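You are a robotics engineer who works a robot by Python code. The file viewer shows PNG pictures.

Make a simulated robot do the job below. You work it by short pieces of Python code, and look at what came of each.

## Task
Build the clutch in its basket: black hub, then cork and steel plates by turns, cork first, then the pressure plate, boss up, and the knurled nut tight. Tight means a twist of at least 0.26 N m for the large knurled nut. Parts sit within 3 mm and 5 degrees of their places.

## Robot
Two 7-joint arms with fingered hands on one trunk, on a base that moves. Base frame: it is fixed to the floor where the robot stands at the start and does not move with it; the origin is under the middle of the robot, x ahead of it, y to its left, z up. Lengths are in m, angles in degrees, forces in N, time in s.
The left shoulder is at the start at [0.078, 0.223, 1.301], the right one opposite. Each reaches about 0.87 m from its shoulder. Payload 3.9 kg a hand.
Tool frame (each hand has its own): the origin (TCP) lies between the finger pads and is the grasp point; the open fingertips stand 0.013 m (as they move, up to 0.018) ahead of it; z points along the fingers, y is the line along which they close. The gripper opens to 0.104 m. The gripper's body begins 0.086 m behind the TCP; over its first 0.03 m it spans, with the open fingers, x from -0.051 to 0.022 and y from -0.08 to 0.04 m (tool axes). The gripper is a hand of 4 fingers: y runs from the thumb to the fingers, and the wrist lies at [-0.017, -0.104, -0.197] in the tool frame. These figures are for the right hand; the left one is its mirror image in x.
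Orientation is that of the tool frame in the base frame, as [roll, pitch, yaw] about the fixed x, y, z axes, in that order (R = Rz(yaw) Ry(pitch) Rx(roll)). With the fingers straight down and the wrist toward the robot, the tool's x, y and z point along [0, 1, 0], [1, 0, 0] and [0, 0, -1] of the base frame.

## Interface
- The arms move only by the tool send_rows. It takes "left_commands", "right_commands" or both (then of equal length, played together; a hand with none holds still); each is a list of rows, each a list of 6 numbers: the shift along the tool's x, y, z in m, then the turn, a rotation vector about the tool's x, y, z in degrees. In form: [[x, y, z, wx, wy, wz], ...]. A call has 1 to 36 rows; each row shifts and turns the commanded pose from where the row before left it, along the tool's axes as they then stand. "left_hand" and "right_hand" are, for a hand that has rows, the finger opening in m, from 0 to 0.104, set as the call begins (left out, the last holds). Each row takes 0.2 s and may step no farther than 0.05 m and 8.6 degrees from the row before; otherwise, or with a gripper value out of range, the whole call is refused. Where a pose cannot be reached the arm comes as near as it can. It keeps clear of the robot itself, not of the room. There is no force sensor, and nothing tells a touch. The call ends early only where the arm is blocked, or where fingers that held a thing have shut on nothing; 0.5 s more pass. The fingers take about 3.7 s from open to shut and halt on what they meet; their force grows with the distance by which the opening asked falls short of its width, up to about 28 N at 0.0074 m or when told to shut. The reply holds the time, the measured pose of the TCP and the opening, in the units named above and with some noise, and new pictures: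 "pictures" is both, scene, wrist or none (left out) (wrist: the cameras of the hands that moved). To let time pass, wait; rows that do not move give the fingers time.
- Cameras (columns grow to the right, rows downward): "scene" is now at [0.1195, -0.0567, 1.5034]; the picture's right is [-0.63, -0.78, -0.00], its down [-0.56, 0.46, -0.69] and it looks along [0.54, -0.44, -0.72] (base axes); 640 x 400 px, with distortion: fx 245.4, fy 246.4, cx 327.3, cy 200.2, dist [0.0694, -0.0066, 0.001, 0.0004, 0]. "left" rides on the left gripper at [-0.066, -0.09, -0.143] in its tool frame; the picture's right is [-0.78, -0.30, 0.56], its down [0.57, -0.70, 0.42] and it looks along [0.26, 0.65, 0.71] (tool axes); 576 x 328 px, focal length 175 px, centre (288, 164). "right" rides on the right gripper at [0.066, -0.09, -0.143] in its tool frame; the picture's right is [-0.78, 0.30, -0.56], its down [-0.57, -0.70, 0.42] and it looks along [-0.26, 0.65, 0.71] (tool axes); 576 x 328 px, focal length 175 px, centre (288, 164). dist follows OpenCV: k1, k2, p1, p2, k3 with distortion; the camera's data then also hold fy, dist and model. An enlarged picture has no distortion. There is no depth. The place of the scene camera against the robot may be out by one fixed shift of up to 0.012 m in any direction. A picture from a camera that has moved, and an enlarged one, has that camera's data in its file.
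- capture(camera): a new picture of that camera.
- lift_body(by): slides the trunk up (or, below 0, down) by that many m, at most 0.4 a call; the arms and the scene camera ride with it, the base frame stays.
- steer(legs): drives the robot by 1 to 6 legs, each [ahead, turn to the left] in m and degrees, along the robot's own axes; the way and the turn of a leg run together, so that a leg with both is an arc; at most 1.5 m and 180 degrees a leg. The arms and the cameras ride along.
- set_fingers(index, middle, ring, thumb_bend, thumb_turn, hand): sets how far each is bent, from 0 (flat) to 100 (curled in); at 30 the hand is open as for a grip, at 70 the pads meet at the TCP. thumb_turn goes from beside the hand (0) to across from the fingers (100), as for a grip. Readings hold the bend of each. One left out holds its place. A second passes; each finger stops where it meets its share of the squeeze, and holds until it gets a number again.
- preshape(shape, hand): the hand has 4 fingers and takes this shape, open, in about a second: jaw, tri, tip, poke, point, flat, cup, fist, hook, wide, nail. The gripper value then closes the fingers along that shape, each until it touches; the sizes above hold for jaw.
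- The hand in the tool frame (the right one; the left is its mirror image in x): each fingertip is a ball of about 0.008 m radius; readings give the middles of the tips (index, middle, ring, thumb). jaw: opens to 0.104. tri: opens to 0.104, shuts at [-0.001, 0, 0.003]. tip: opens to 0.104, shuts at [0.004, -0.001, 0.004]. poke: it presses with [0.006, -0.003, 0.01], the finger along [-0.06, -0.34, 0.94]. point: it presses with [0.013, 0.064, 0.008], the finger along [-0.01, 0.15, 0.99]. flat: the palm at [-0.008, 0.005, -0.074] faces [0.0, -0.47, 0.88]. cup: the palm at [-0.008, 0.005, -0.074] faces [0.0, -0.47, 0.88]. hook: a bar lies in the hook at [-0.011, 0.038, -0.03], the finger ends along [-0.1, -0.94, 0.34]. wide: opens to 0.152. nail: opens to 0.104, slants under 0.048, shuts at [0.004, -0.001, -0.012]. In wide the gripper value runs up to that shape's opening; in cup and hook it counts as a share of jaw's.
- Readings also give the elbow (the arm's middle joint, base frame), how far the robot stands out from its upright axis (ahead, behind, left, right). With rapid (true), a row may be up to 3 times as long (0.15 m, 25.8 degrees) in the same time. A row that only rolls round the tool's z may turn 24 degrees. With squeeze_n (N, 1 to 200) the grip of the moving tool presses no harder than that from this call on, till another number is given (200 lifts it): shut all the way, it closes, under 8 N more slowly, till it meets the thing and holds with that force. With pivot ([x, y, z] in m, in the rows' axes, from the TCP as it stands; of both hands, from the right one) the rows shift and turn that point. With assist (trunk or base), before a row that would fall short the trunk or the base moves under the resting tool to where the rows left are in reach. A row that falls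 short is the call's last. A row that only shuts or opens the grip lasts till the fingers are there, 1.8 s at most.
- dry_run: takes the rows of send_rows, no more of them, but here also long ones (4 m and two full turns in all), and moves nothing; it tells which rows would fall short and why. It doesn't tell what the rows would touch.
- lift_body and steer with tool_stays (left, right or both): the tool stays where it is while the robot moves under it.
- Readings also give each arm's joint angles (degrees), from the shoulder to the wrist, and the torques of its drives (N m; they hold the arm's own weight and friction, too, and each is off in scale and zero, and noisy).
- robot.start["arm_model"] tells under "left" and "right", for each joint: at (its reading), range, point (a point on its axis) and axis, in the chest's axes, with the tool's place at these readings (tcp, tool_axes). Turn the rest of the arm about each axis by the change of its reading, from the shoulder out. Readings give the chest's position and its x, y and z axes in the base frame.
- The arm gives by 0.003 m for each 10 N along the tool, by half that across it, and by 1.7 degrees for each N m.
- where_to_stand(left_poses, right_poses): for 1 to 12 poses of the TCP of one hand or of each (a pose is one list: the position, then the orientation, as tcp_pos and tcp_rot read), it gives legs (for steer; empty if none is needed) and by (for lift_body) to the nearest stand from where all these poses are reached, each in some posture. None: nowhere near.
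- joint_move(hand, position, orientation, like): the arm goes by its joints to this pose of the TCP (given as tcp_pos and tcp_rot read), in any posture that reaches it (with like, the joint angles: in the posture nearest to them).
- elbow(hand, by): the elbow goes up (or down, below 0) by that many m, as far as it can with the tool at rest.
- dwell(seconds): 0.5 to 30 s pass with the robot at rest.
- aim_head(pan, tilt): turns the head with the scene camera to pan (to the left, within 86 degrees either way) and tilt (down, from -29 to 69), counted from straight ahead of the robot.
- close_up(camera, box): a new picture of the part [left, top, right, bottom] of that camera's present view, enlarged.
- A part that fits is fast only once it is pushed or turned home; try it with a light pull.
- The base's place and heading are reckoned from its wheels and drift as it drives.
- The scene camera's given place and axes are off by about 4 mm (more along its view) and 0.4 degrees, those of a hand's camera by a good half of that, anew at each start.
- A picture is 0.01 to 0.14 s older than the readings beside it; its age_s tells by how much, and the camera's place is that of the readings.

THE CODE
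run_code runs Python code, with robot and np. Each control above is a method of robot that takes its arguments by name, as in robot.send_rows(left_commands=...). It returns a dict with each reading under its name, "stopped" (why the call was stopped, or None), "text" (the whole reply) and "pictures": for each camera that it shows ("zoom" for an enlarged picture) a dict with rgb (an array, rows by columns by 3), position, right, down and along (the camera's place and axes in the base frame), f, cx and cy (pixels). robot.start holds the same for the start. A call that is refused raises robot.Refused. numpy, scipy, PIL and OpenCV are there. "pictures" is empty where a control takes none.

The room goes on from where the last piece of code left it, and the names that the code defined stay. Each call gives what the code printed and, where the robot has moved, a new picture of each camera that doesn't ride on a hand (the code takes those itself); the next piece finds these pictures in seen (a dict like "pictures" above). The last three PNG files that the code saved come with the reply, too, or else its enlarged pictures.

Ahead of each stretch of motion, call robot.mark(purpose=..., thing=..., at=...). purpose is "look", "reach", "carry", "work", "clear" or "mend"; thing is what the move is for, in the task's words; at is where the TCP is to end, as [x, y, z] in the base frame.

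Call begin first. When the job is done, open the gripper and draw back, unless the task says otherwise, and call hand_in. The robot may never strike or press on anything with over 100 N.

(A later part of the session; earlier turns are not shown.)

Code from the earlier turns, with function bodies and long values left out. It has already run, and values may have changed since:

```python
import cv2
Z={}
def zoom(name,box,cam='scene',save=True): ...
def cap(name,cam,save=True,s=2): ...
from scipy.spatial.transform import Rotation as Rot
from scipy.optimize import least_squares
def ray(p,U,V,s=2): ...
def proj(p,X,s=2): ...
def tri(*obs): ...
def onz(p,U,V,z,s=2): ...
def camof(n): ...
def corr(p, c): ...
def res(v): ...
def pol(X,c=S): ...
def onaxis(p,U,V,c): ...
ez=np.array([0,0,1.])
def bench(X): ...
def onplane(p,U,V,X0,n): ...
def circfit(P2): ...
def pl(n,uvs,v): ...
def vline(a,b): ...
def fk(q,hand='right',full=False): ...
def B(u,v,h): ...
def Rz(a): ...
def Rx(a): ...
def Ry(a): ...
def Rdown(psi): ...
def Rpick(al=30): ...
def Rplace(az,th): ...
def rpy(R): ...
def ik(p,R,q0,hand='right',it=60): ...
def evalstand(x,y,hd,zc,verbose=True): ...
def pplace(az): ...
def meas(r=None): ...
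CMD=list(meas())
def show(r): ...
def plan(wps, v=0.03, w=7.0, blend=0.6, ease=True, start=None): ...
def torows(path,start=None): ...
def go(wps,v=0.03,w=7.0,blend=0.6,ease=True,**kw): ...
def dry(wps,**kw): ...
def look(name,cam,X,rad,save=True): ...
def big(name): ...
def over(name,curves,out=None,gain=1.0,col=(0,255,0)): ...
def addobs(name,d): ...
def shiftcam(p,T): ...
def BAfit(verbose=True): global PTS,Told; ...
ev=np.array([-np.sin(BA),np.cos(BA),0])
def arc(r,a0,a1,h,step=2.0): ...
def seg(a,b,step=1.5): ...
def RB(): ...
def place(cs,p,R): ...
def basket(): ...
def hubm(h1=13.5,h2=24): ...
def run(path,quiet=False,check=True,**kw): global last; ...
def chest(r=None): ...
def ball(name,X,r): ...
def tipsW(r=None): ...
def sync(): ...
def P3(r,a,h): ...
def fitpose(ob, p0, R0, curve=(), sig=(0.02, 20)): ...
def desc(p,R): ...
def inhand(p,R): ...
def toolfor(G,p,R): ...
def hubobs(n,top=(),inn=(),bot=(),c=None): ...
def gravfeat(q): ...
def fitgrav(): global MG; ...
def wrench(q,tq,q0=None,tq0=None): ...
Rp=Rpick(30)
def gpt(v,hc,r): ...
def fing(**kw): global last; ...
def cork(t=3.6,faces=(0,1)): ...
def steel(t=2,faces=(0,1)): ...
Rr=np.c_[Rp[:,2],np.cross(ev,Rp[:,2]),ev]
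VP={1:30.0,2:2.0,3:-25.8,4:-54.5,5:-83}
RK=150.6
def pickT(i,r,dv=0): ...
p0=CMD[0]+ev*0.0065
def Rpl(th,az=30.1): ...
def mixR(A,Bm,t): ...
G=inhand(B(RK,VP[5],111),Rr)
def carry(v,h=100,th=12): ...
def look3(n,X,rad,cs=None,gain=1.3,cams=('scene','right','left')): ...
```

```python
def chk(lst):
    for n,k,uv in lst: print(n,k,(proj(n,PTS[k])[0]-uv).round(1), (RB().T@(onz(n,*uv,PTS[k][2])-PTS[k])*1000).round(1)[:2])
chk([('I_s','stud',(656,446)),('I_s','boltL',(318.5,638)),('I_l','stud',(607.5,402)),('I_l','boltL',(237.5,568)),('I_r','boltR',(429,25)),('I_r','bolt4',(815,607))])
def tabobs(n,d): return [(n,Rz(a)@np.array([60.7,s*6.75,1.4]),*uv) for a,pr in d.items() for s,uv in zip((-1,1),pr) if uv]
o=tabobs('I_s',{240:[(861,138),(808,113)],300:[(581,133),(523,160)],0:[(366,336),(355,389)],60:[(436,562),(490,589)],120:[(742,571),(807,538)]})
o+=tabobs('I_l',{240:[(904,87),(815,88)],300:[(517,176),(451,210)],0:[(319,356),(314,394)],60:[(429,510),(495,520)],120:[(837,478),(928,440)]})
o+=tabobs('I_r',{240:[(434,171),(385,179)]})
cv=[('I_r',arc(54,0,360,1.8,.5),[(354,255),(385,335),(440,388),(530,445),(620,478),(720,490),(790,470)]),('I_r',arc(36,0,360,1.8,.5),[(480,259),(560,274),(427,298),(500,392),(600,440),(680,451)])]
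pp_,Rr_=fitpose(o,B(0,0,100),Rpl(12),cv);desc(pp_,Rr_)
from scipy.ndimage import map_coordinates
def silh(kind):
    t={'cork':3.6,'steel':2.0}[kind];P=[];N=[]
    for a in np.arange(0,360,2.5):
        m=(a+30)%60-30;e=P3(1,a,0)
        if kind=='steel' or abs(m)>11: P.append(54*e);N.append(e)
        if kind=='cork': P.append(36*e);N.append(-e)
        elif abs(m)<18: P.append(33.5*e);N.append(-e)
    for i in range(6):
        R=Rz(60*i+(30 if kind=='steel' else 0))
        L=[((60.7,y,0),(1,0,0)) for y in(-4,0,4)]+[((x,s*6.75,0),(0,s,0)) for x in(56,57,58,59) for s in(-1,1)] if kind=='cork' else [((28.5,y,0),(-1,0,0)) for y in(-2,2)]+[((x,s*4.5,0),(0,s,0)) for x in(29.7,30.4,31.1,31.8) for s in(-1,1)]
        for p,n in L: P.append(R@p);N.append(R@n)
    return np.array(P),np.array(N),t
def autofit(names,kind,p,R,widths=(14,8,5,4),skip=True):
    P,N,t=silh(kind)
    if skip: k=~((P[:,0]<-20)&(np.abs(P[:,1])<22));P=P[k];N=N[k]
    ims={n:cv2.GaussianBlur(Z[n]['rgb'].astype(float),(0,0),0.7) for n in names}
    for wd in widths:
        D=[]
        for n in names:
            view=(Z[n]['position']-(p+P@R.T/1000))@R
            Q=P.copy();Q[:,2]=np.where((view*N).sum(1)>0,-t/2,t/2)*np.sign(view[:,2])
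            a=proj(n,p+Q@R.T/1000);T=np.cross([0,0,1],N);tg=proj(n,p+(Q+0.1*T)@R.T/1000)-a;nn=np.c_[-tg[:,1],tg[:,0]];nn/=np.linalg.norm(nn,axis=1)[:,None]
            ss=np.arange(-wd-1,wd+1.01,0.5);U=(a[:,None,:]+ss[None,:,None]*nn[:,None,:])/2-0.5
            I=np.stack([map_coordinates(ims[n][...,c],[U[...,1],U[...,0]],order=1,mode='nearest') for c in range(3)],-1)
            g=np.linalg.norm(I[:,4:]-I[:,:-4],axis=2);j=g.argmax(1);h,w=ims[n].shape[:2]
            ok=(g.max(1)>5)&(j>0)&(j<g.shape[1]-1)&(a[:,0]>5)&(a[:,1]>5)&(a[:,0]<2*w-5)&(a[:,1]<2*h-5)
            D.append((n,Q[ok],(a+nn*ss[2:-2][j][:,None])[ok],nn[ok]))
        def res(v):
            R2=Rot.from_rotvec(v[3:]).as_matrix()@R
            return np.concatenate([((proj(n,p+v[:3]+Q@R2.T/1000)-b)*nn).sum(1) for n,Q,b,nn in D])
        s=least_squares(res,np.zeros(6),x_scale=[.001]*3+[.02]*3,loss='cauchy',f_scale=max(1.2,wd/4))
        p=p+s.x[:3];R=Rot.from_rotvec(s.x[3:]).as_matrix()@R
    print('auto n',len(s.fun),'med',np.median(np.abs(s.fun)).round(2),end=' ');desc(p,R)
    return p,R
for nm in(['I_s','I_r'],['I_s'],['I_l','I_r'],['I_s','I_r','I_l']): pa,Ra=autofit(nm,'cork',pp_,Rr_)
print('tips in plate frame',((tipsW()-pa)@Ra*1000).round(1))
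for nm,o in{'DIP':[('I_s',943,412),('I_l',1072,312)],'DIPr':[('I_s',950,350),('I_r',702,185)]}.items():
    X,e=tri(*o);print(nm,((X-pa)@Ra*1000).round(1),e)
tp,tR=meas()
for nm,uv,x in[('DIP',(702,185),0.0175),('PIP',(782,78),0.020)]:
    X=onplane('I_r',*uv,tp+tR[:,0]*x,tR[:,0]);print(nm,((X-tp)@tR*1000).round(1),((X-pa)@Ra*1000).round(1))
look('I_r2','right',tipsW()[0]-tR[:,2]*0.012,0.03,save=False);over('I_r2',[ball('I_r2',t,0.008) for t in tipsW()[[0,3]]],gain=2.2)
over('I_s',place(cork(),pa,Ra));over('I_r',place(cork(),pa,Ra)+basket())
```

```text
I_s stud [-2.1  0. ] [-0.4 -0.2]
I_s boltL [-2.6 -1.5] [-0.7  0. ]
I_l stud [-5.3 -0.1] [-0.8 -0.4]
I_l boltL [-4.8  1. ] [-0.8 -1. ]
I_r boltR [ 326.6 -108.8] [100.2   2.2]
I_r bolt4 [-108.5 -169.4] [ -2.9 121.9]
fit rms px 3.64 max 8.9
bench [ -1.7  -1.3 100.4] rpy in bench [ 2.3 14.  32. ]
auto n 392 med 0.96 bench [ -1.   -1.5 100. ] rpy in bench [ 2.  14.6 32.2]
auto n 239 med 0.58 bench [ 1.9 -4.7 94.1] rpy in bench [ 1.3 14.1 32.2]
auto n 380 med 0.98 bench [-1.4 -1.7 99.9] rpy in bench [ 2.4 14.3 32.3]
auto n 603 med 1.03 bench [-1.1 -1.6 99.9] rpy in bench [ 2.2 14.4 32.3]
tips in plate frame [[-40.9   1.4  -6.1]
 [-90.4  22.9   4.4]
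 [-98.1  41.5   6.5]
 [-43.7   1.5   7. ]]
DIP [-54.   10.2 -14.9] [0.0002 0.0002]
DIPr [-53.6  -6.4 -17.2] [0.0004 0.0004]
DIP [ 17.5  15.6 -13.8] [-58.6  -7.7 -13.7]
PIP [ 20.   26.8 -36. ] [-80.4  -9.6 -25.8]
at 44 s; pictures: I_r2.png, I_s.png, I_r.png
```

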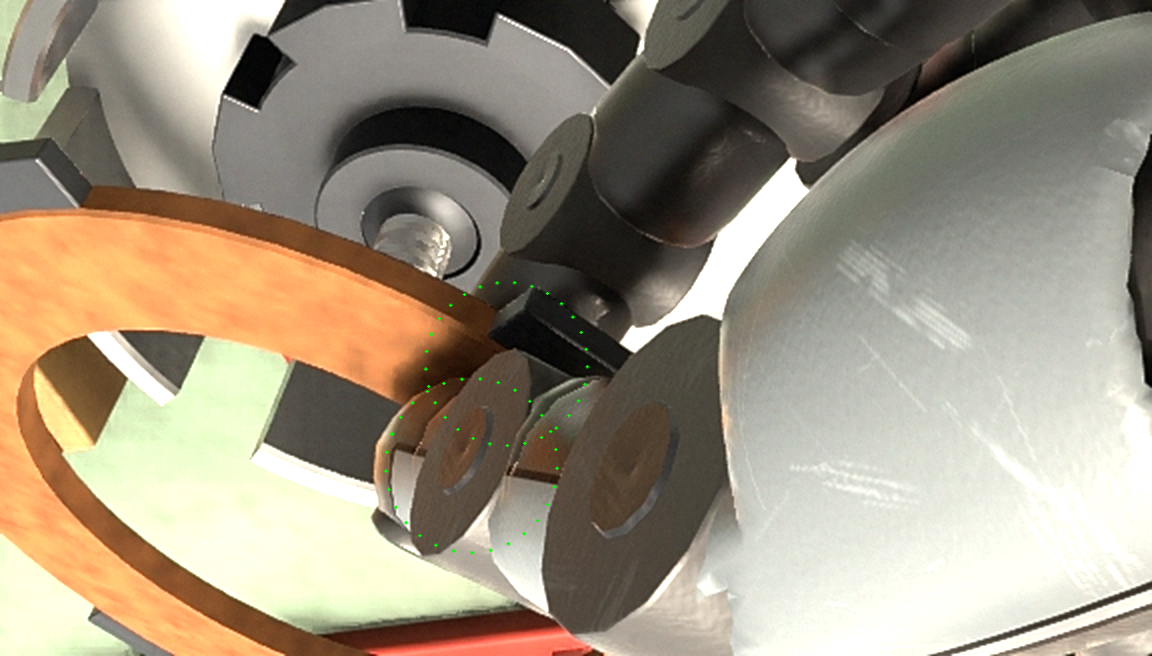

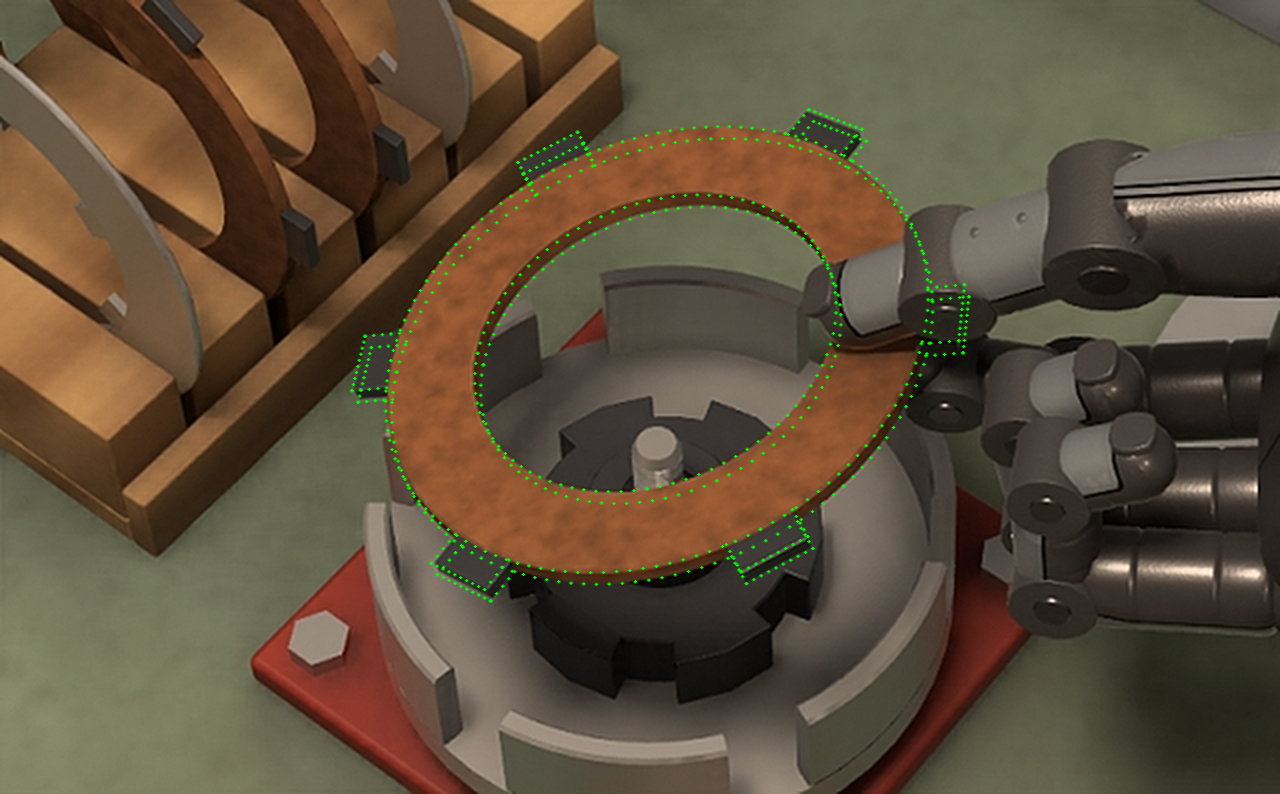

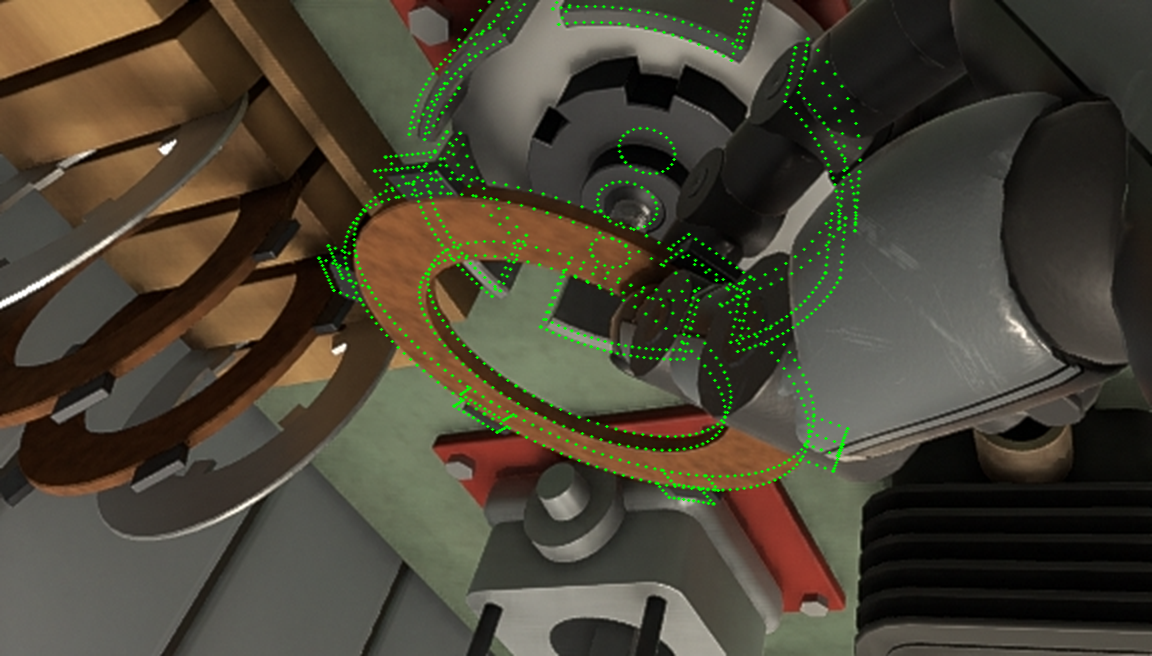

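```python
G=inhand(pa,Ra);print(G[0],np.degrees(Rot.from_matrix(G[1]@(Rp.T@Rr).T).as_rotvec()))
def silh(kind):
    t={'cork':3.3,'steel':2.0}[kind];P=[];N=[]
    for a in np.arange(0,360,2.5):
        m=(a+30)%60-30;e=P3(1,a,0)
        if kind=='steel' or abs(m)>11: P.append(53.5*e);N.append(e)
        if kind=='cork': P.append(35.7*e);N.append(-e)
        elif abs(m)<18: P.append(33.4*e);N.append(-e)
    for i in range(6):
        R=Rz(60*i+(30 if kind=='steel' else 0))
        L=[((60.1,y,0),(1,0,0)) for y in(-4,0,4)]+[((x,s*6.5,0),(0,s,0)) for x in(55.5,56.5,57.5,58.5) for s in(-1,1)] if kind=='cork' else [((28.3,y,0),(-1,0,0)) for y in(-2,2)]+[((x,s*4.5,0),(0,s,0)) for x in(29.7,30.4,31.1,31.8) for s in(-1,1)]
        for p,n in L: P.append(R@p);N.append(R@n)
    return np.array(P),np.array(N),t
RA=RB()@Rz(30.1)
def A(x,y,h): return B(-0.3,-0.1,h)+RA@np.array([x,y,0])/1000
def inA(X): return (np.atleast_2d(X)-A(0,0,0))@RA*1000
def held(): 
    tp,tR=meas();return tp+tR@G[0],tR@G[1]
def measure(n,kind,p=None,R=None,rad=0.07,skip=True,gain=1.3,use='srl'):
    if p is None: p,R=held()
    for c in('scene','right','left'): look(n+c[0],c,p-ez*0.004,rad,save=False)
    p,R=autofit([n+c for c in use],kind,p,R,skip=skip)
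    print(' in A',inA(p).round(1),'rpy',rpy(RA.T@R).round(1),'index tip',inA(tipsW()[0]).round(1),'tips in plate',((tipsW()[[0,3]]-p)@R*1000).round(1).tolist())
    P,N,t=silh(kind);P=P+[0,0,t/2]
    for c in 'srl': over(n+c,place([P],p,R),gain=gain)
    return p,R
CMD[:]=meas()
go([toolfor(G,A(1.2,-0.4,62),Rpl(17.5,30.7))],v=0.01)
pa,Ra=measure('J_','cork')
```

```text
[0.0077 0.0038 0.0449] [-2.1733 -2.381   1.4097]
EXTRA ["right joints allow a turn about the tool's z of: [70.0, -360.0]"]
t 45.4 stopped None tcp [ 0.6325 -0.4863  0.8774] bench [-40.3 -13.9  78.1] rot [-105.1, -1.8, -48.2] gap 0.0
 err mm [-0.  -0.9  0.8] deg [0.3  0.01 0.22] q [-17.8, 13.1, 14.2, 114.6, 47.3, -76.8, 124.2] tq [5.39, 3.07, 2.07, 5.04, -0.25, 0.63, 0.0]
 tips [[7.8, 8.4, 3.8], [-11.3, -4.5, -46.1], [-29.5, -7.4, -54.5], [8.2, -4.8, 1.5]] bend [70.0, 93.0, 95.0, 71.0, 97.0] elbow [-478.  130.  228.] chest [0.1719, -0.1482, 1.2996]
auto n 595 med 0.99 bench [ 0.7 -0.4 63. ] rpy in bench [-0.4 16.8 30.7]
 in A [[ 0.7 -0.7 63. ]] rpy [-0.4 16.8  0.6] index tip [[-40.2   0.   69.2]] tips in plate [[-40.9, 1.2, -5.9], [-43.6, 1.1, 7.3]]
at 45 s; pictures: scene, J_s.png, J_r.png, J_l.png
```

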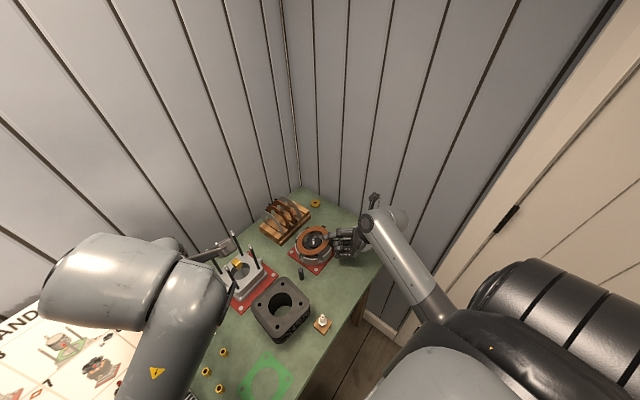

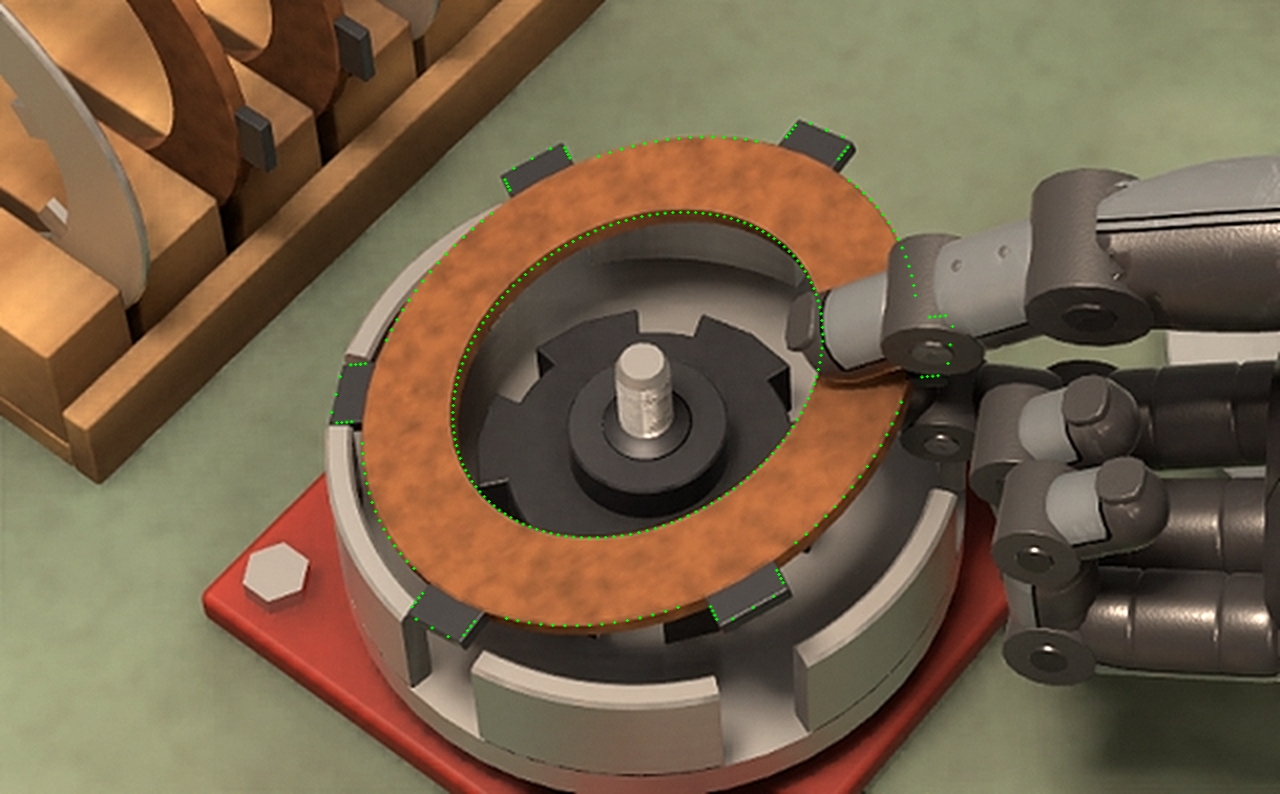

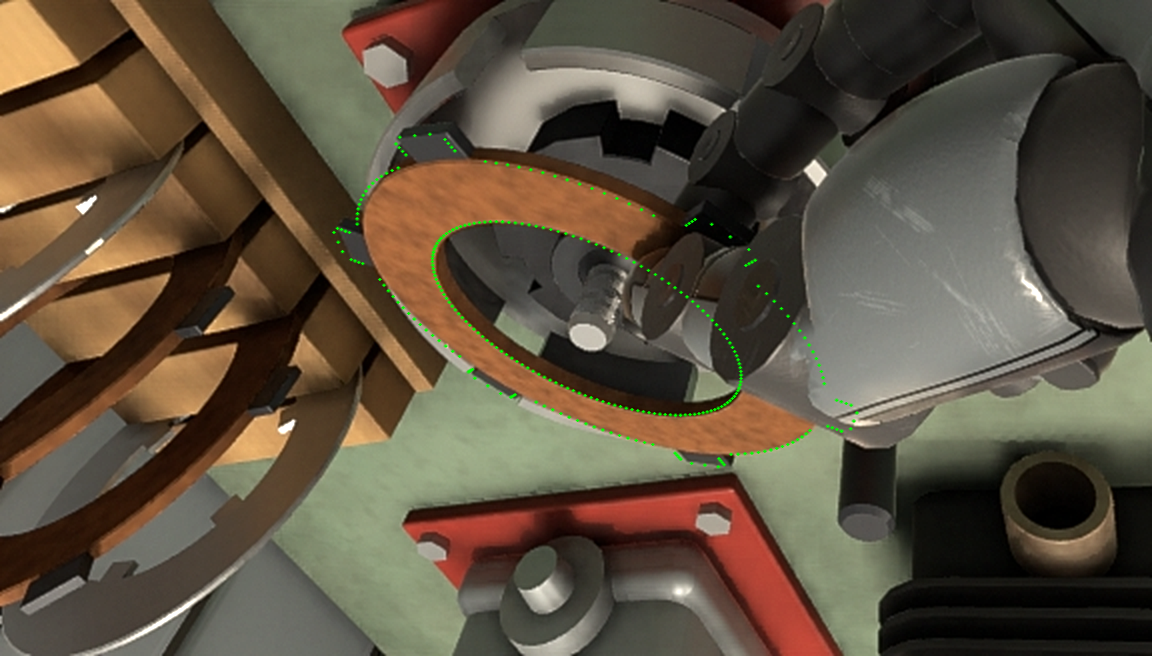

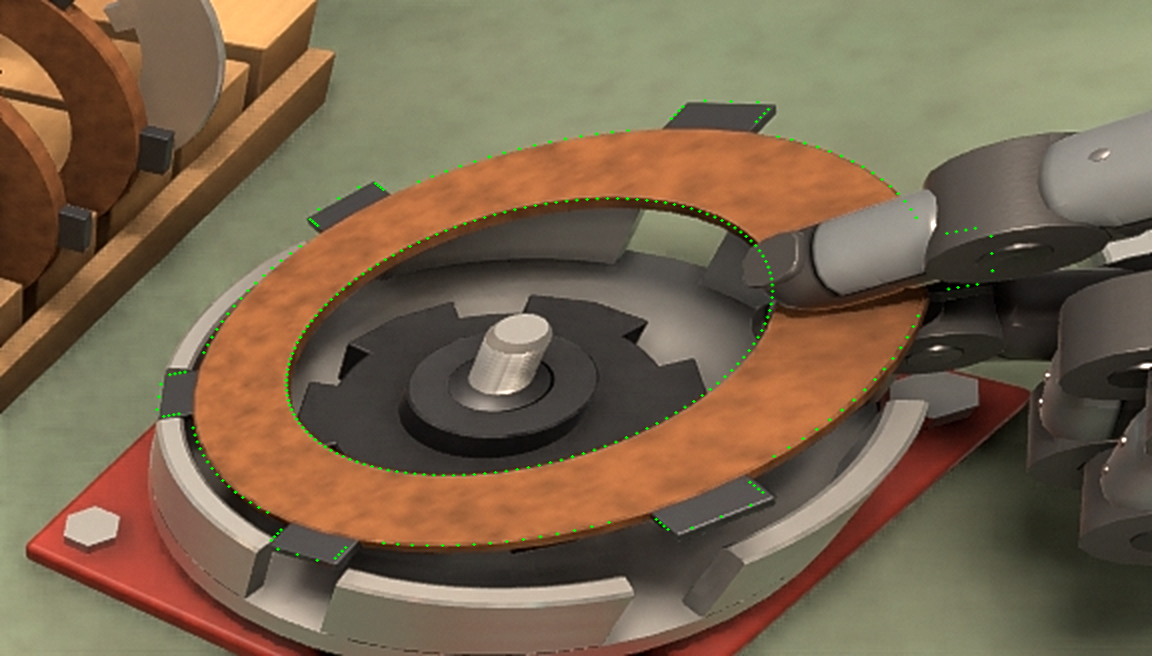

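```python
G=inhand(pa,Ra);CMD[:]=meas()
go([toolfor(G,A(1.2,-0.4,44.5),Rpl(16.8,30.6))],v=0.005)
pa,Ra=measure('J_','cork')
```

```text
EXTRA ["right joints allow a turn about the tool's z of: [80.0, -360.0]"]
t 46.9 stopped None tcp [ 0.6329 -0.4838  0.858 ] bench [-39.4 -11.6  58.7] rot [-105.1, -1.8, -48.4] gap 0.0
 err mm [ 0.3  1.9 -0.9] deg [-0.31 -0.24 -0.01] q [-17.5, 12.4, 13.4, 111.6, 46.7, -74.5, 122.5] tq [6.03, 2.67, 1.43, 4.65, -0.07, 0.71, 0.0]
 tips [[7.9, 9.3, 2.4], [-11.3, -4.5, -46.1], [-29.5, -7.4, -54.5], [8.7, -5.9, 2.4]] bend [70.0, 93.0, 95.0, 71.0, 96.0] elbow [-478.  138.  223.] chest [0.1717, -0.1473, 1.2993]
auto n 442 med 1.68 bench [ 1.5  1.3 45.8] rpy in bench [-2.1 16.5 29.4]
 in A [[ 2.3  0.3 45.8]] rpy [-2.1 16.5 -0.7] index tip [[-39.8   1.5  49.3]] tips in plate [[-41.4, 1.0, -8.6], [-41.8, 0.0, 6.6]]
at 47 s; pictures: scene, J_s.png, J_r.png, J_l.png
```

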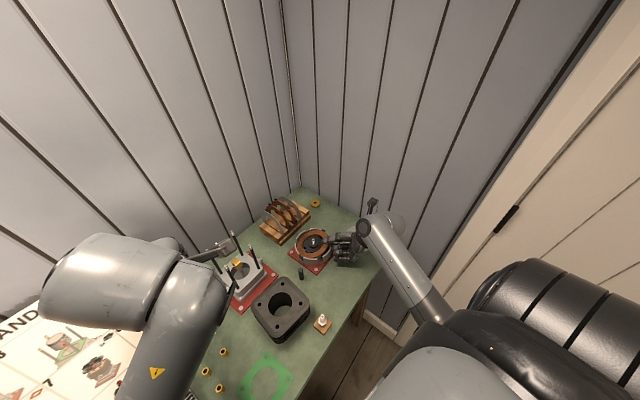

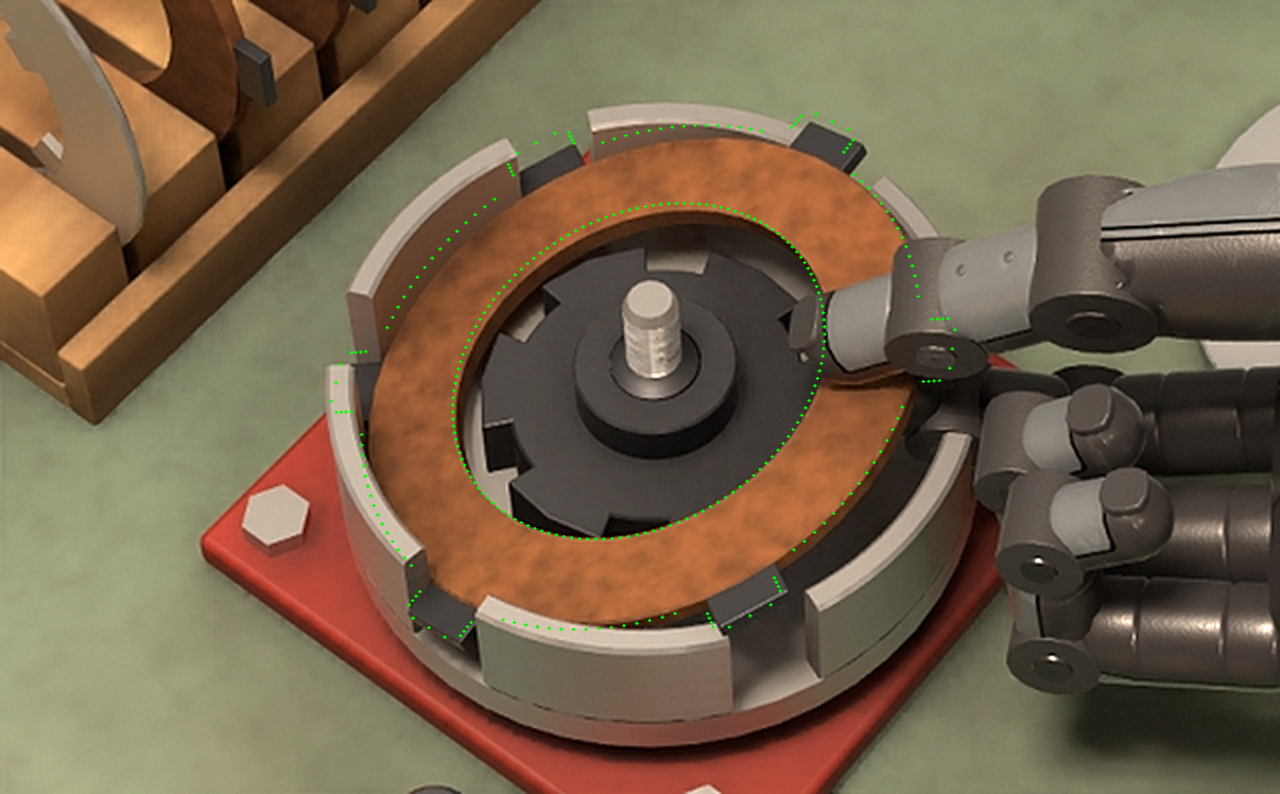

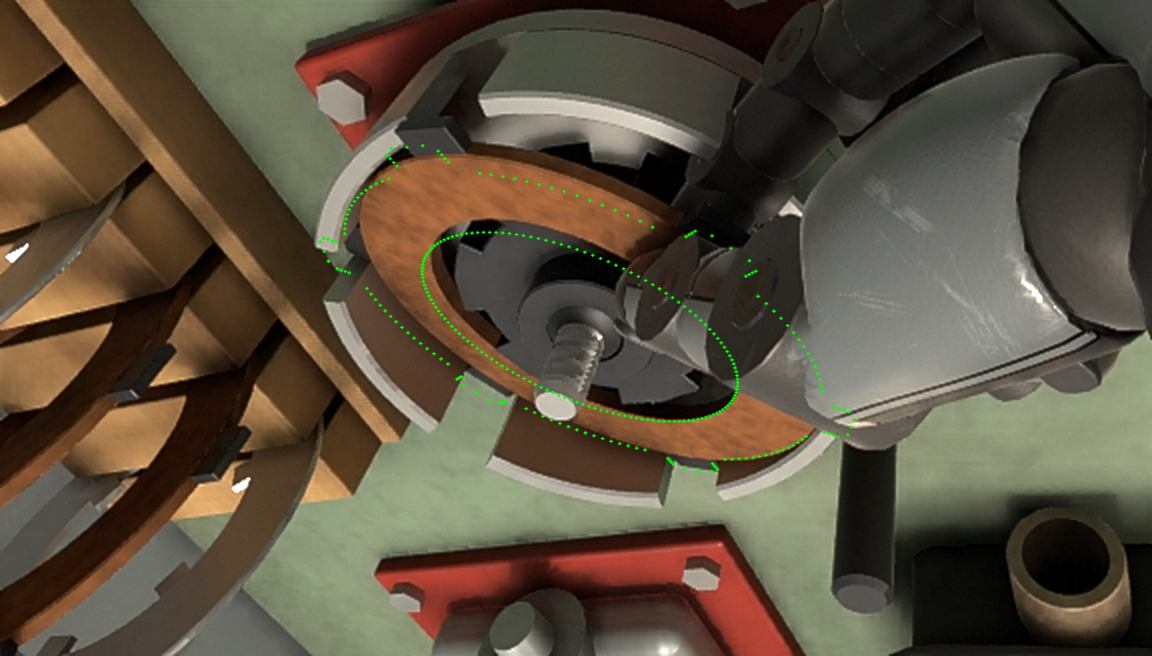

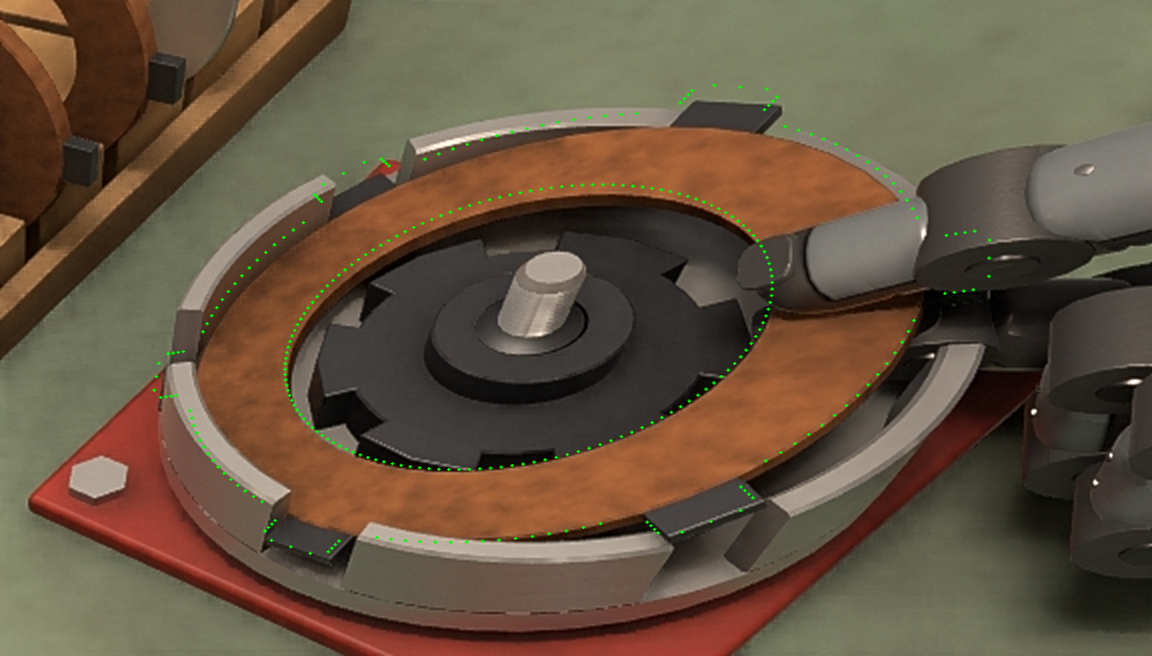

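```python
def hs(): p,R=held();print('held in A',inA(p).round(1),rpy(RA.T@R).round(1),'index',inA(tipsW()[0]).round(1))
hs();CMD[:]=meas()
go([toolfor(G,A(0.6,-0.4,41),Rpl(14.5,30.6)),toolfor(G,A(0.0,-0.4,36.8),Rpl(10.7,30.6))],v=0.003,w=1.5);hs()
look3('J_',B(-15,-8,40),0.075)
```

```text
held in A [[ 2.7  0.7 43.6]] [-0.4 16.8  0.4] index [[-39.8   1.5  49.3]]
EXTRA ["right joints allow a turn about the tool's z of: [90.0, -70.0]"]
t 48.7 stopped None tcp [ 0.6314 -0.4877  0.8501] bench [-41.7 -15.   50.8] rot [-99.0, -1.3, -48.7] gap 0.0
 err mm [ 0.6 -0.3  3.4] deg [-0.08 -0.03 -0.17] q [-18.6, 13.1, 15.1, 108.1, 55.2, -69.9, 116.9] tq [2.99, 3.28, 0.93, 3.38, -0.38, 0.09, 0.09]
 tips [[6.9, 7.8, 2.7], [-11.3, -4.5, -46.1], [-29.5, -7.4, -54.5], [8.2, -6.1, 2.9]] bend [71.0, 93.0, 95.0, 70.0, 97.0] elbow [-483.  134.  224.] chest [0.1712, -0.1464, 1.2996]
held in A [[ 0.3 -1.2 40.2]] [-0.1 10.7  0.3] index [[-42.    0.7  42.8]]
at 49 s; pictures: scene, J_s.png, J_r.png, J_l.png
```

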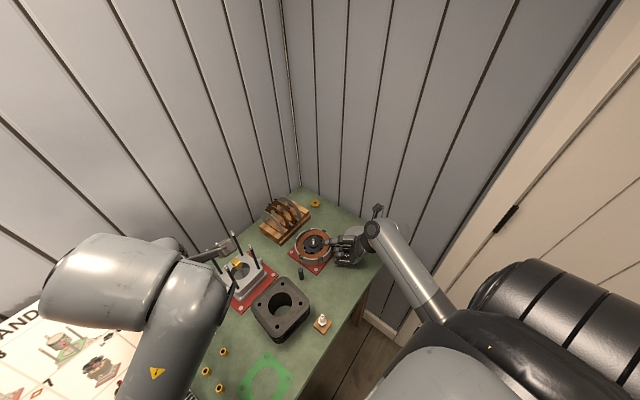

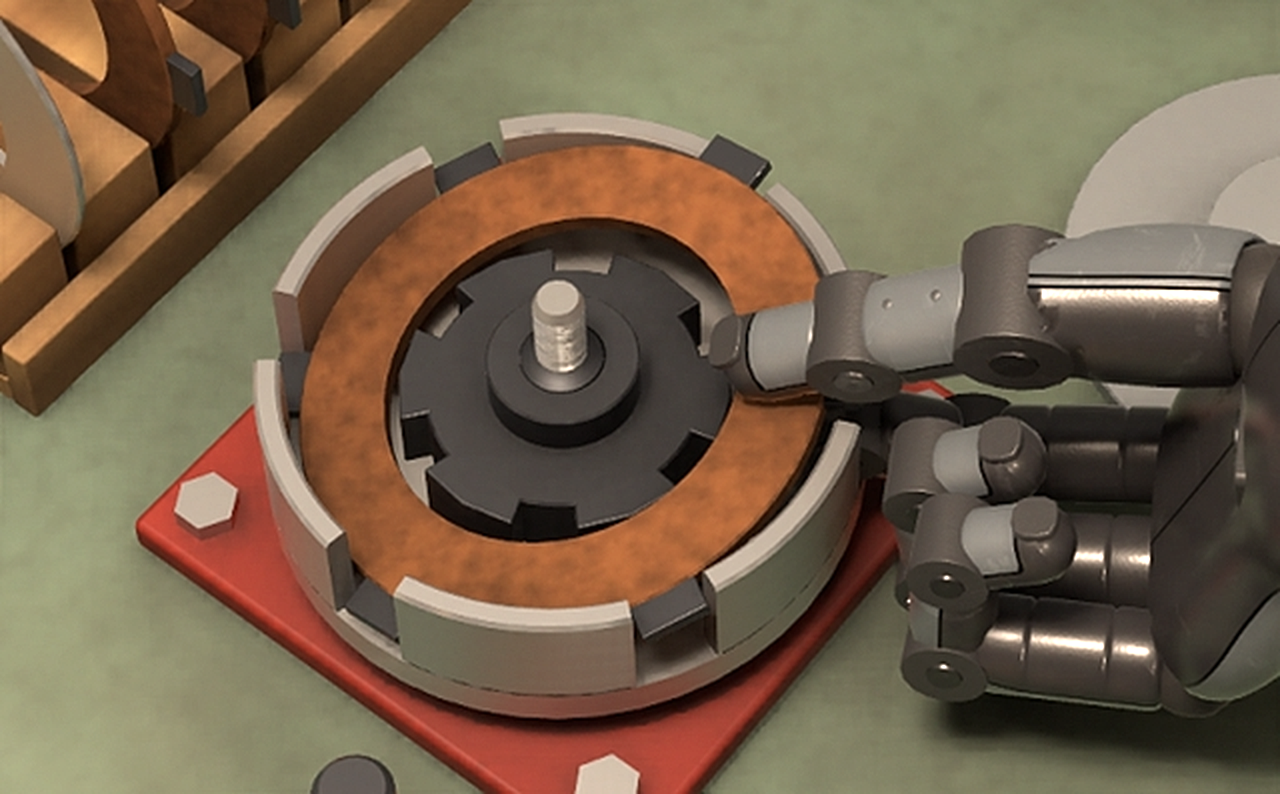

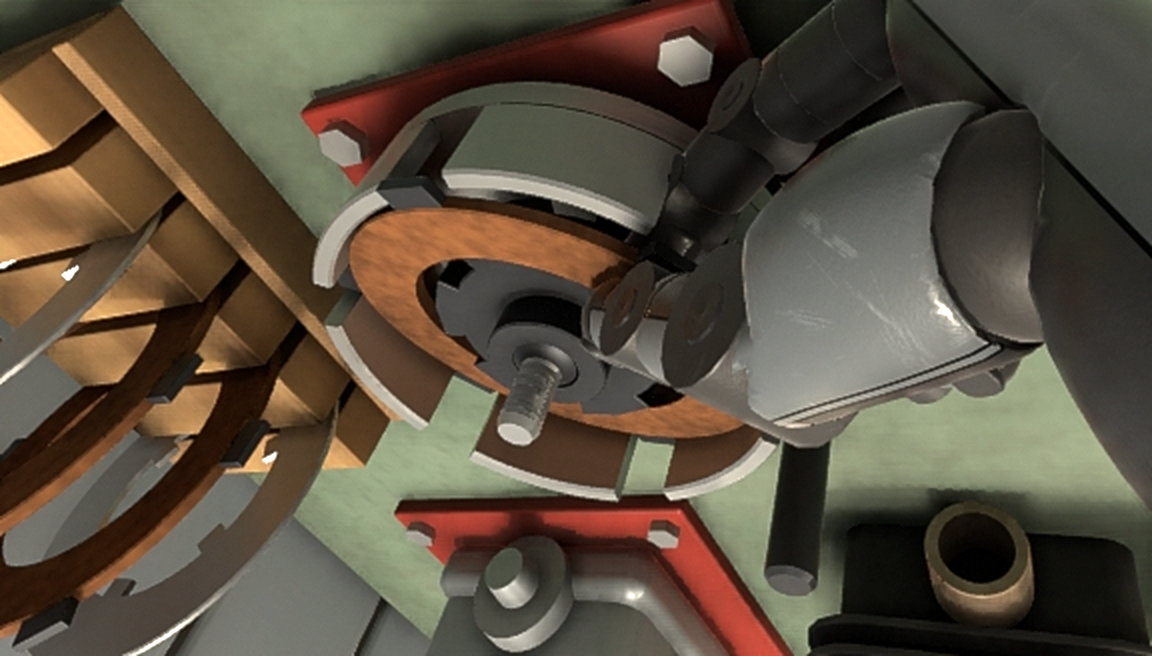

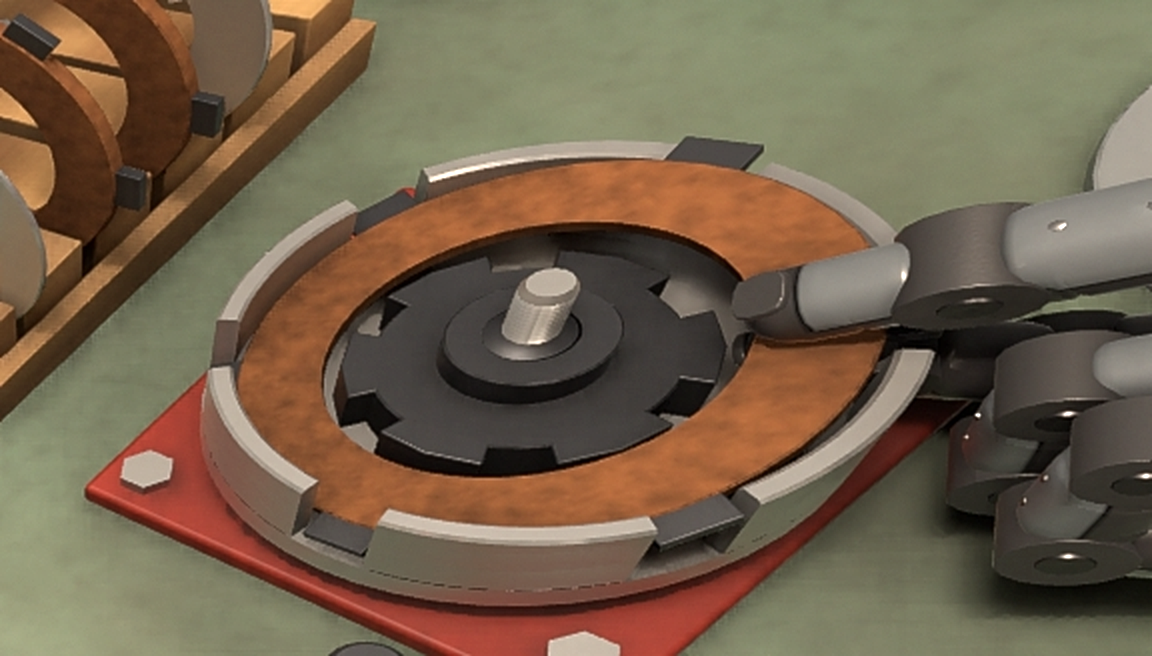

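```python
robot.mark(purpose='clear',thing='cork plate',at=list(meas()[0]-RA[:,0]*0.032))
fing(index=69.5,thumb_bend=64)
hs();CMD[:]=meas()
look3('K_',B(-15,-8,40),0.075)
```

```text
t 49.9 stopped None tcp [ 0.6318 -0.4865  0.8519] bench [-41.  -13.9  52.6] rot [-98.9, -1.4, -48.7] gap 0.0103
 err mm [1.  0.9 5.2] deg [-0.09 -0.18 -0.16] q [-18.5, 13.1, 15.0, 108.2, 55.2, -69.9, 117.0] tq [1.81, 3.12, 1.15, 2.15, -1.15, -0.15, 0.22]
 tips [[8.0, 10.2, 3.7], [-11.3, -4.5, -46.1], [-29.5, -7.4, -54.5], [8.6, -15.1, 3.7]] bend [70.0, 93.0, 95.0, 66.0, 96.0] elbow [-483.  134.  224.] chest [0.1713, -0.1476, 1.2999]
held in A [[ 1.4 -0.6 42.1]] [-0.2 10.6  0.3] index [[-40.3   0.1  42.1]]
at 50 s; pictures: scene, K_s.png, K_r.png, K_l.png
```

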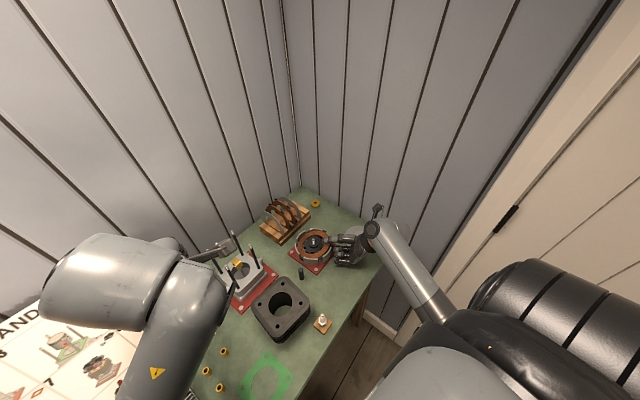

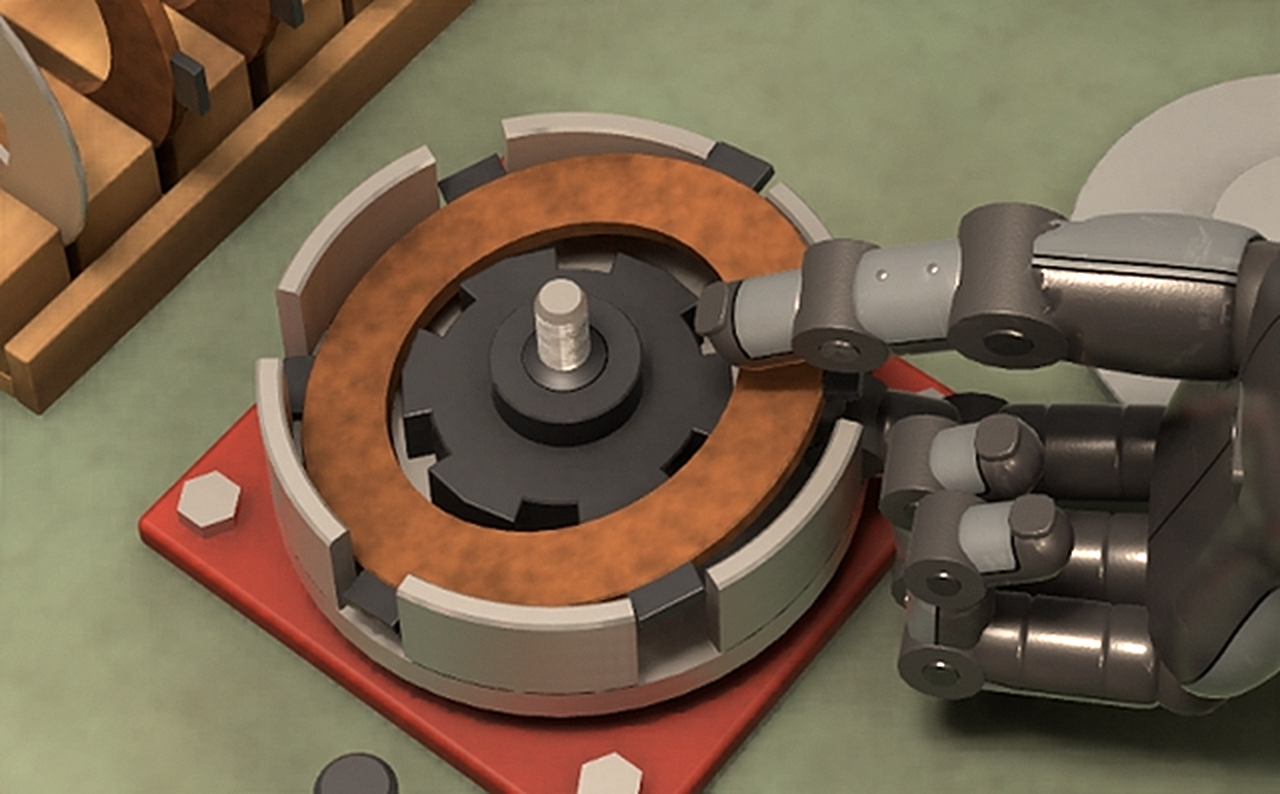

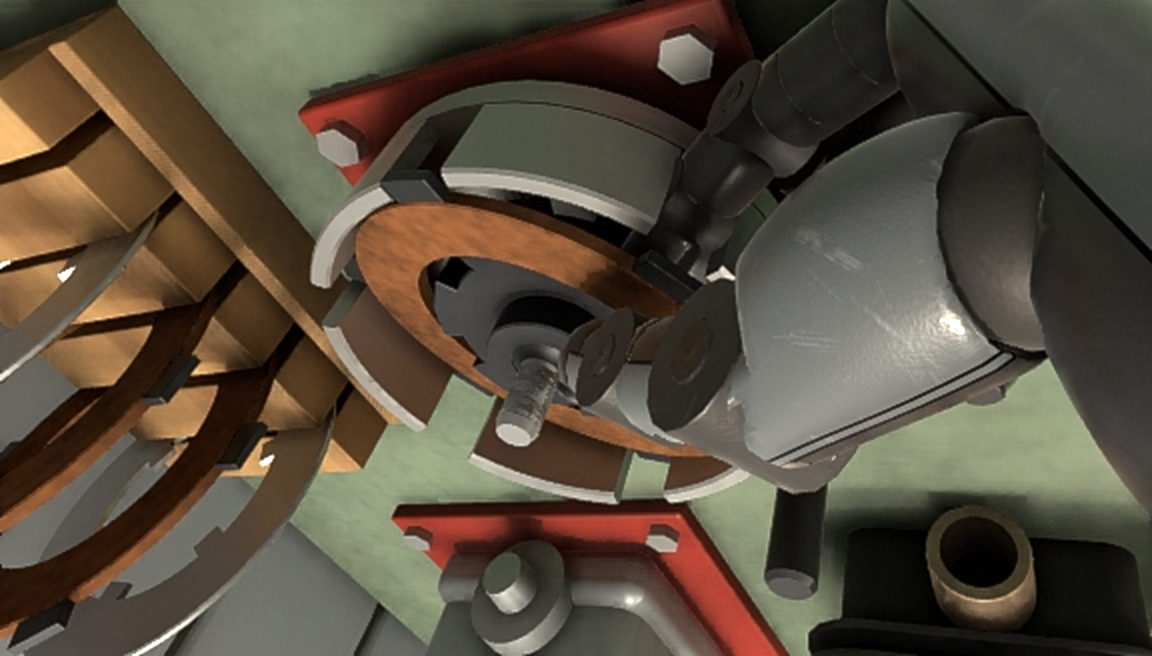

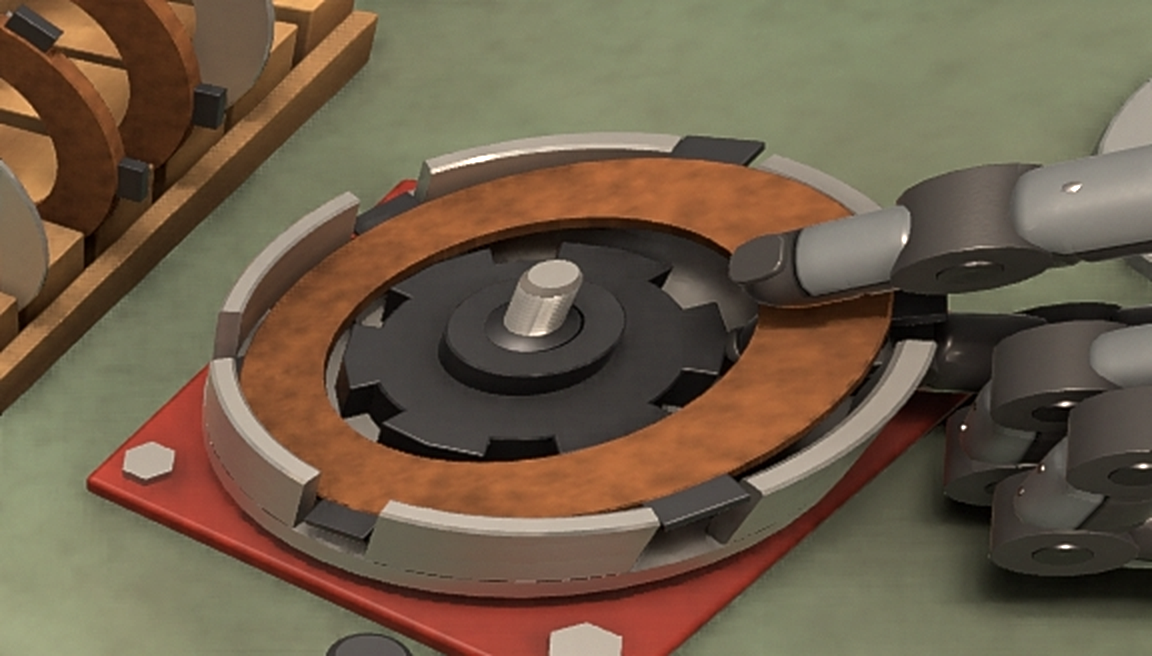

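```python
p0=CMD[0].copy()
go([(p0-RA[:,0]*0.008+ez*0.002,CMD[1]),(p0-RA[:,0]*0.033+ez*0.002,CMD[1])],v=0.005);hs()
look3('K_',B(-15,-8,40),0.075)
```

```text
EXTRA ["right joints allow a turn about the tool's z of: [90.0, -60.0]"]
t 52.2 stopped None tcp [ 0.6073 -0.5113  0.8488] bench [-70.4 -32.7  49.5] rot [-99.0, -1.0, -48.6] gap 0.0089
 err mm [-0.3 -2.3 -5.1] deg [0.23 0.34 0.1 ] q [-21.2, 14.3, 18.4, 108.3, 59.4, -71.3, 113.6] tq [4.1, 3.99, 2.73, 4.74, -0.03, 0.52, 0.0]
 tips [[6.7, 6.4, 0.8], [-11.3, -4.5, -46.1], [-29.5, -7.4, -54.5], [7.7, -16.7, 4.2]] bend [71.0, 93.0, 95.0, 65.0, 96.0] elbow [-499.  131.  232.] chest [0.1728, -0.1476, 1.2994]
held in A [[-33.4  -1.9  38.9]] [ 0.2 10.7  0.5] index [[-77.4   0.1  43.1]]
at 52 s; pictures: scene, K_s.png, K_r.png, K_l.png
```

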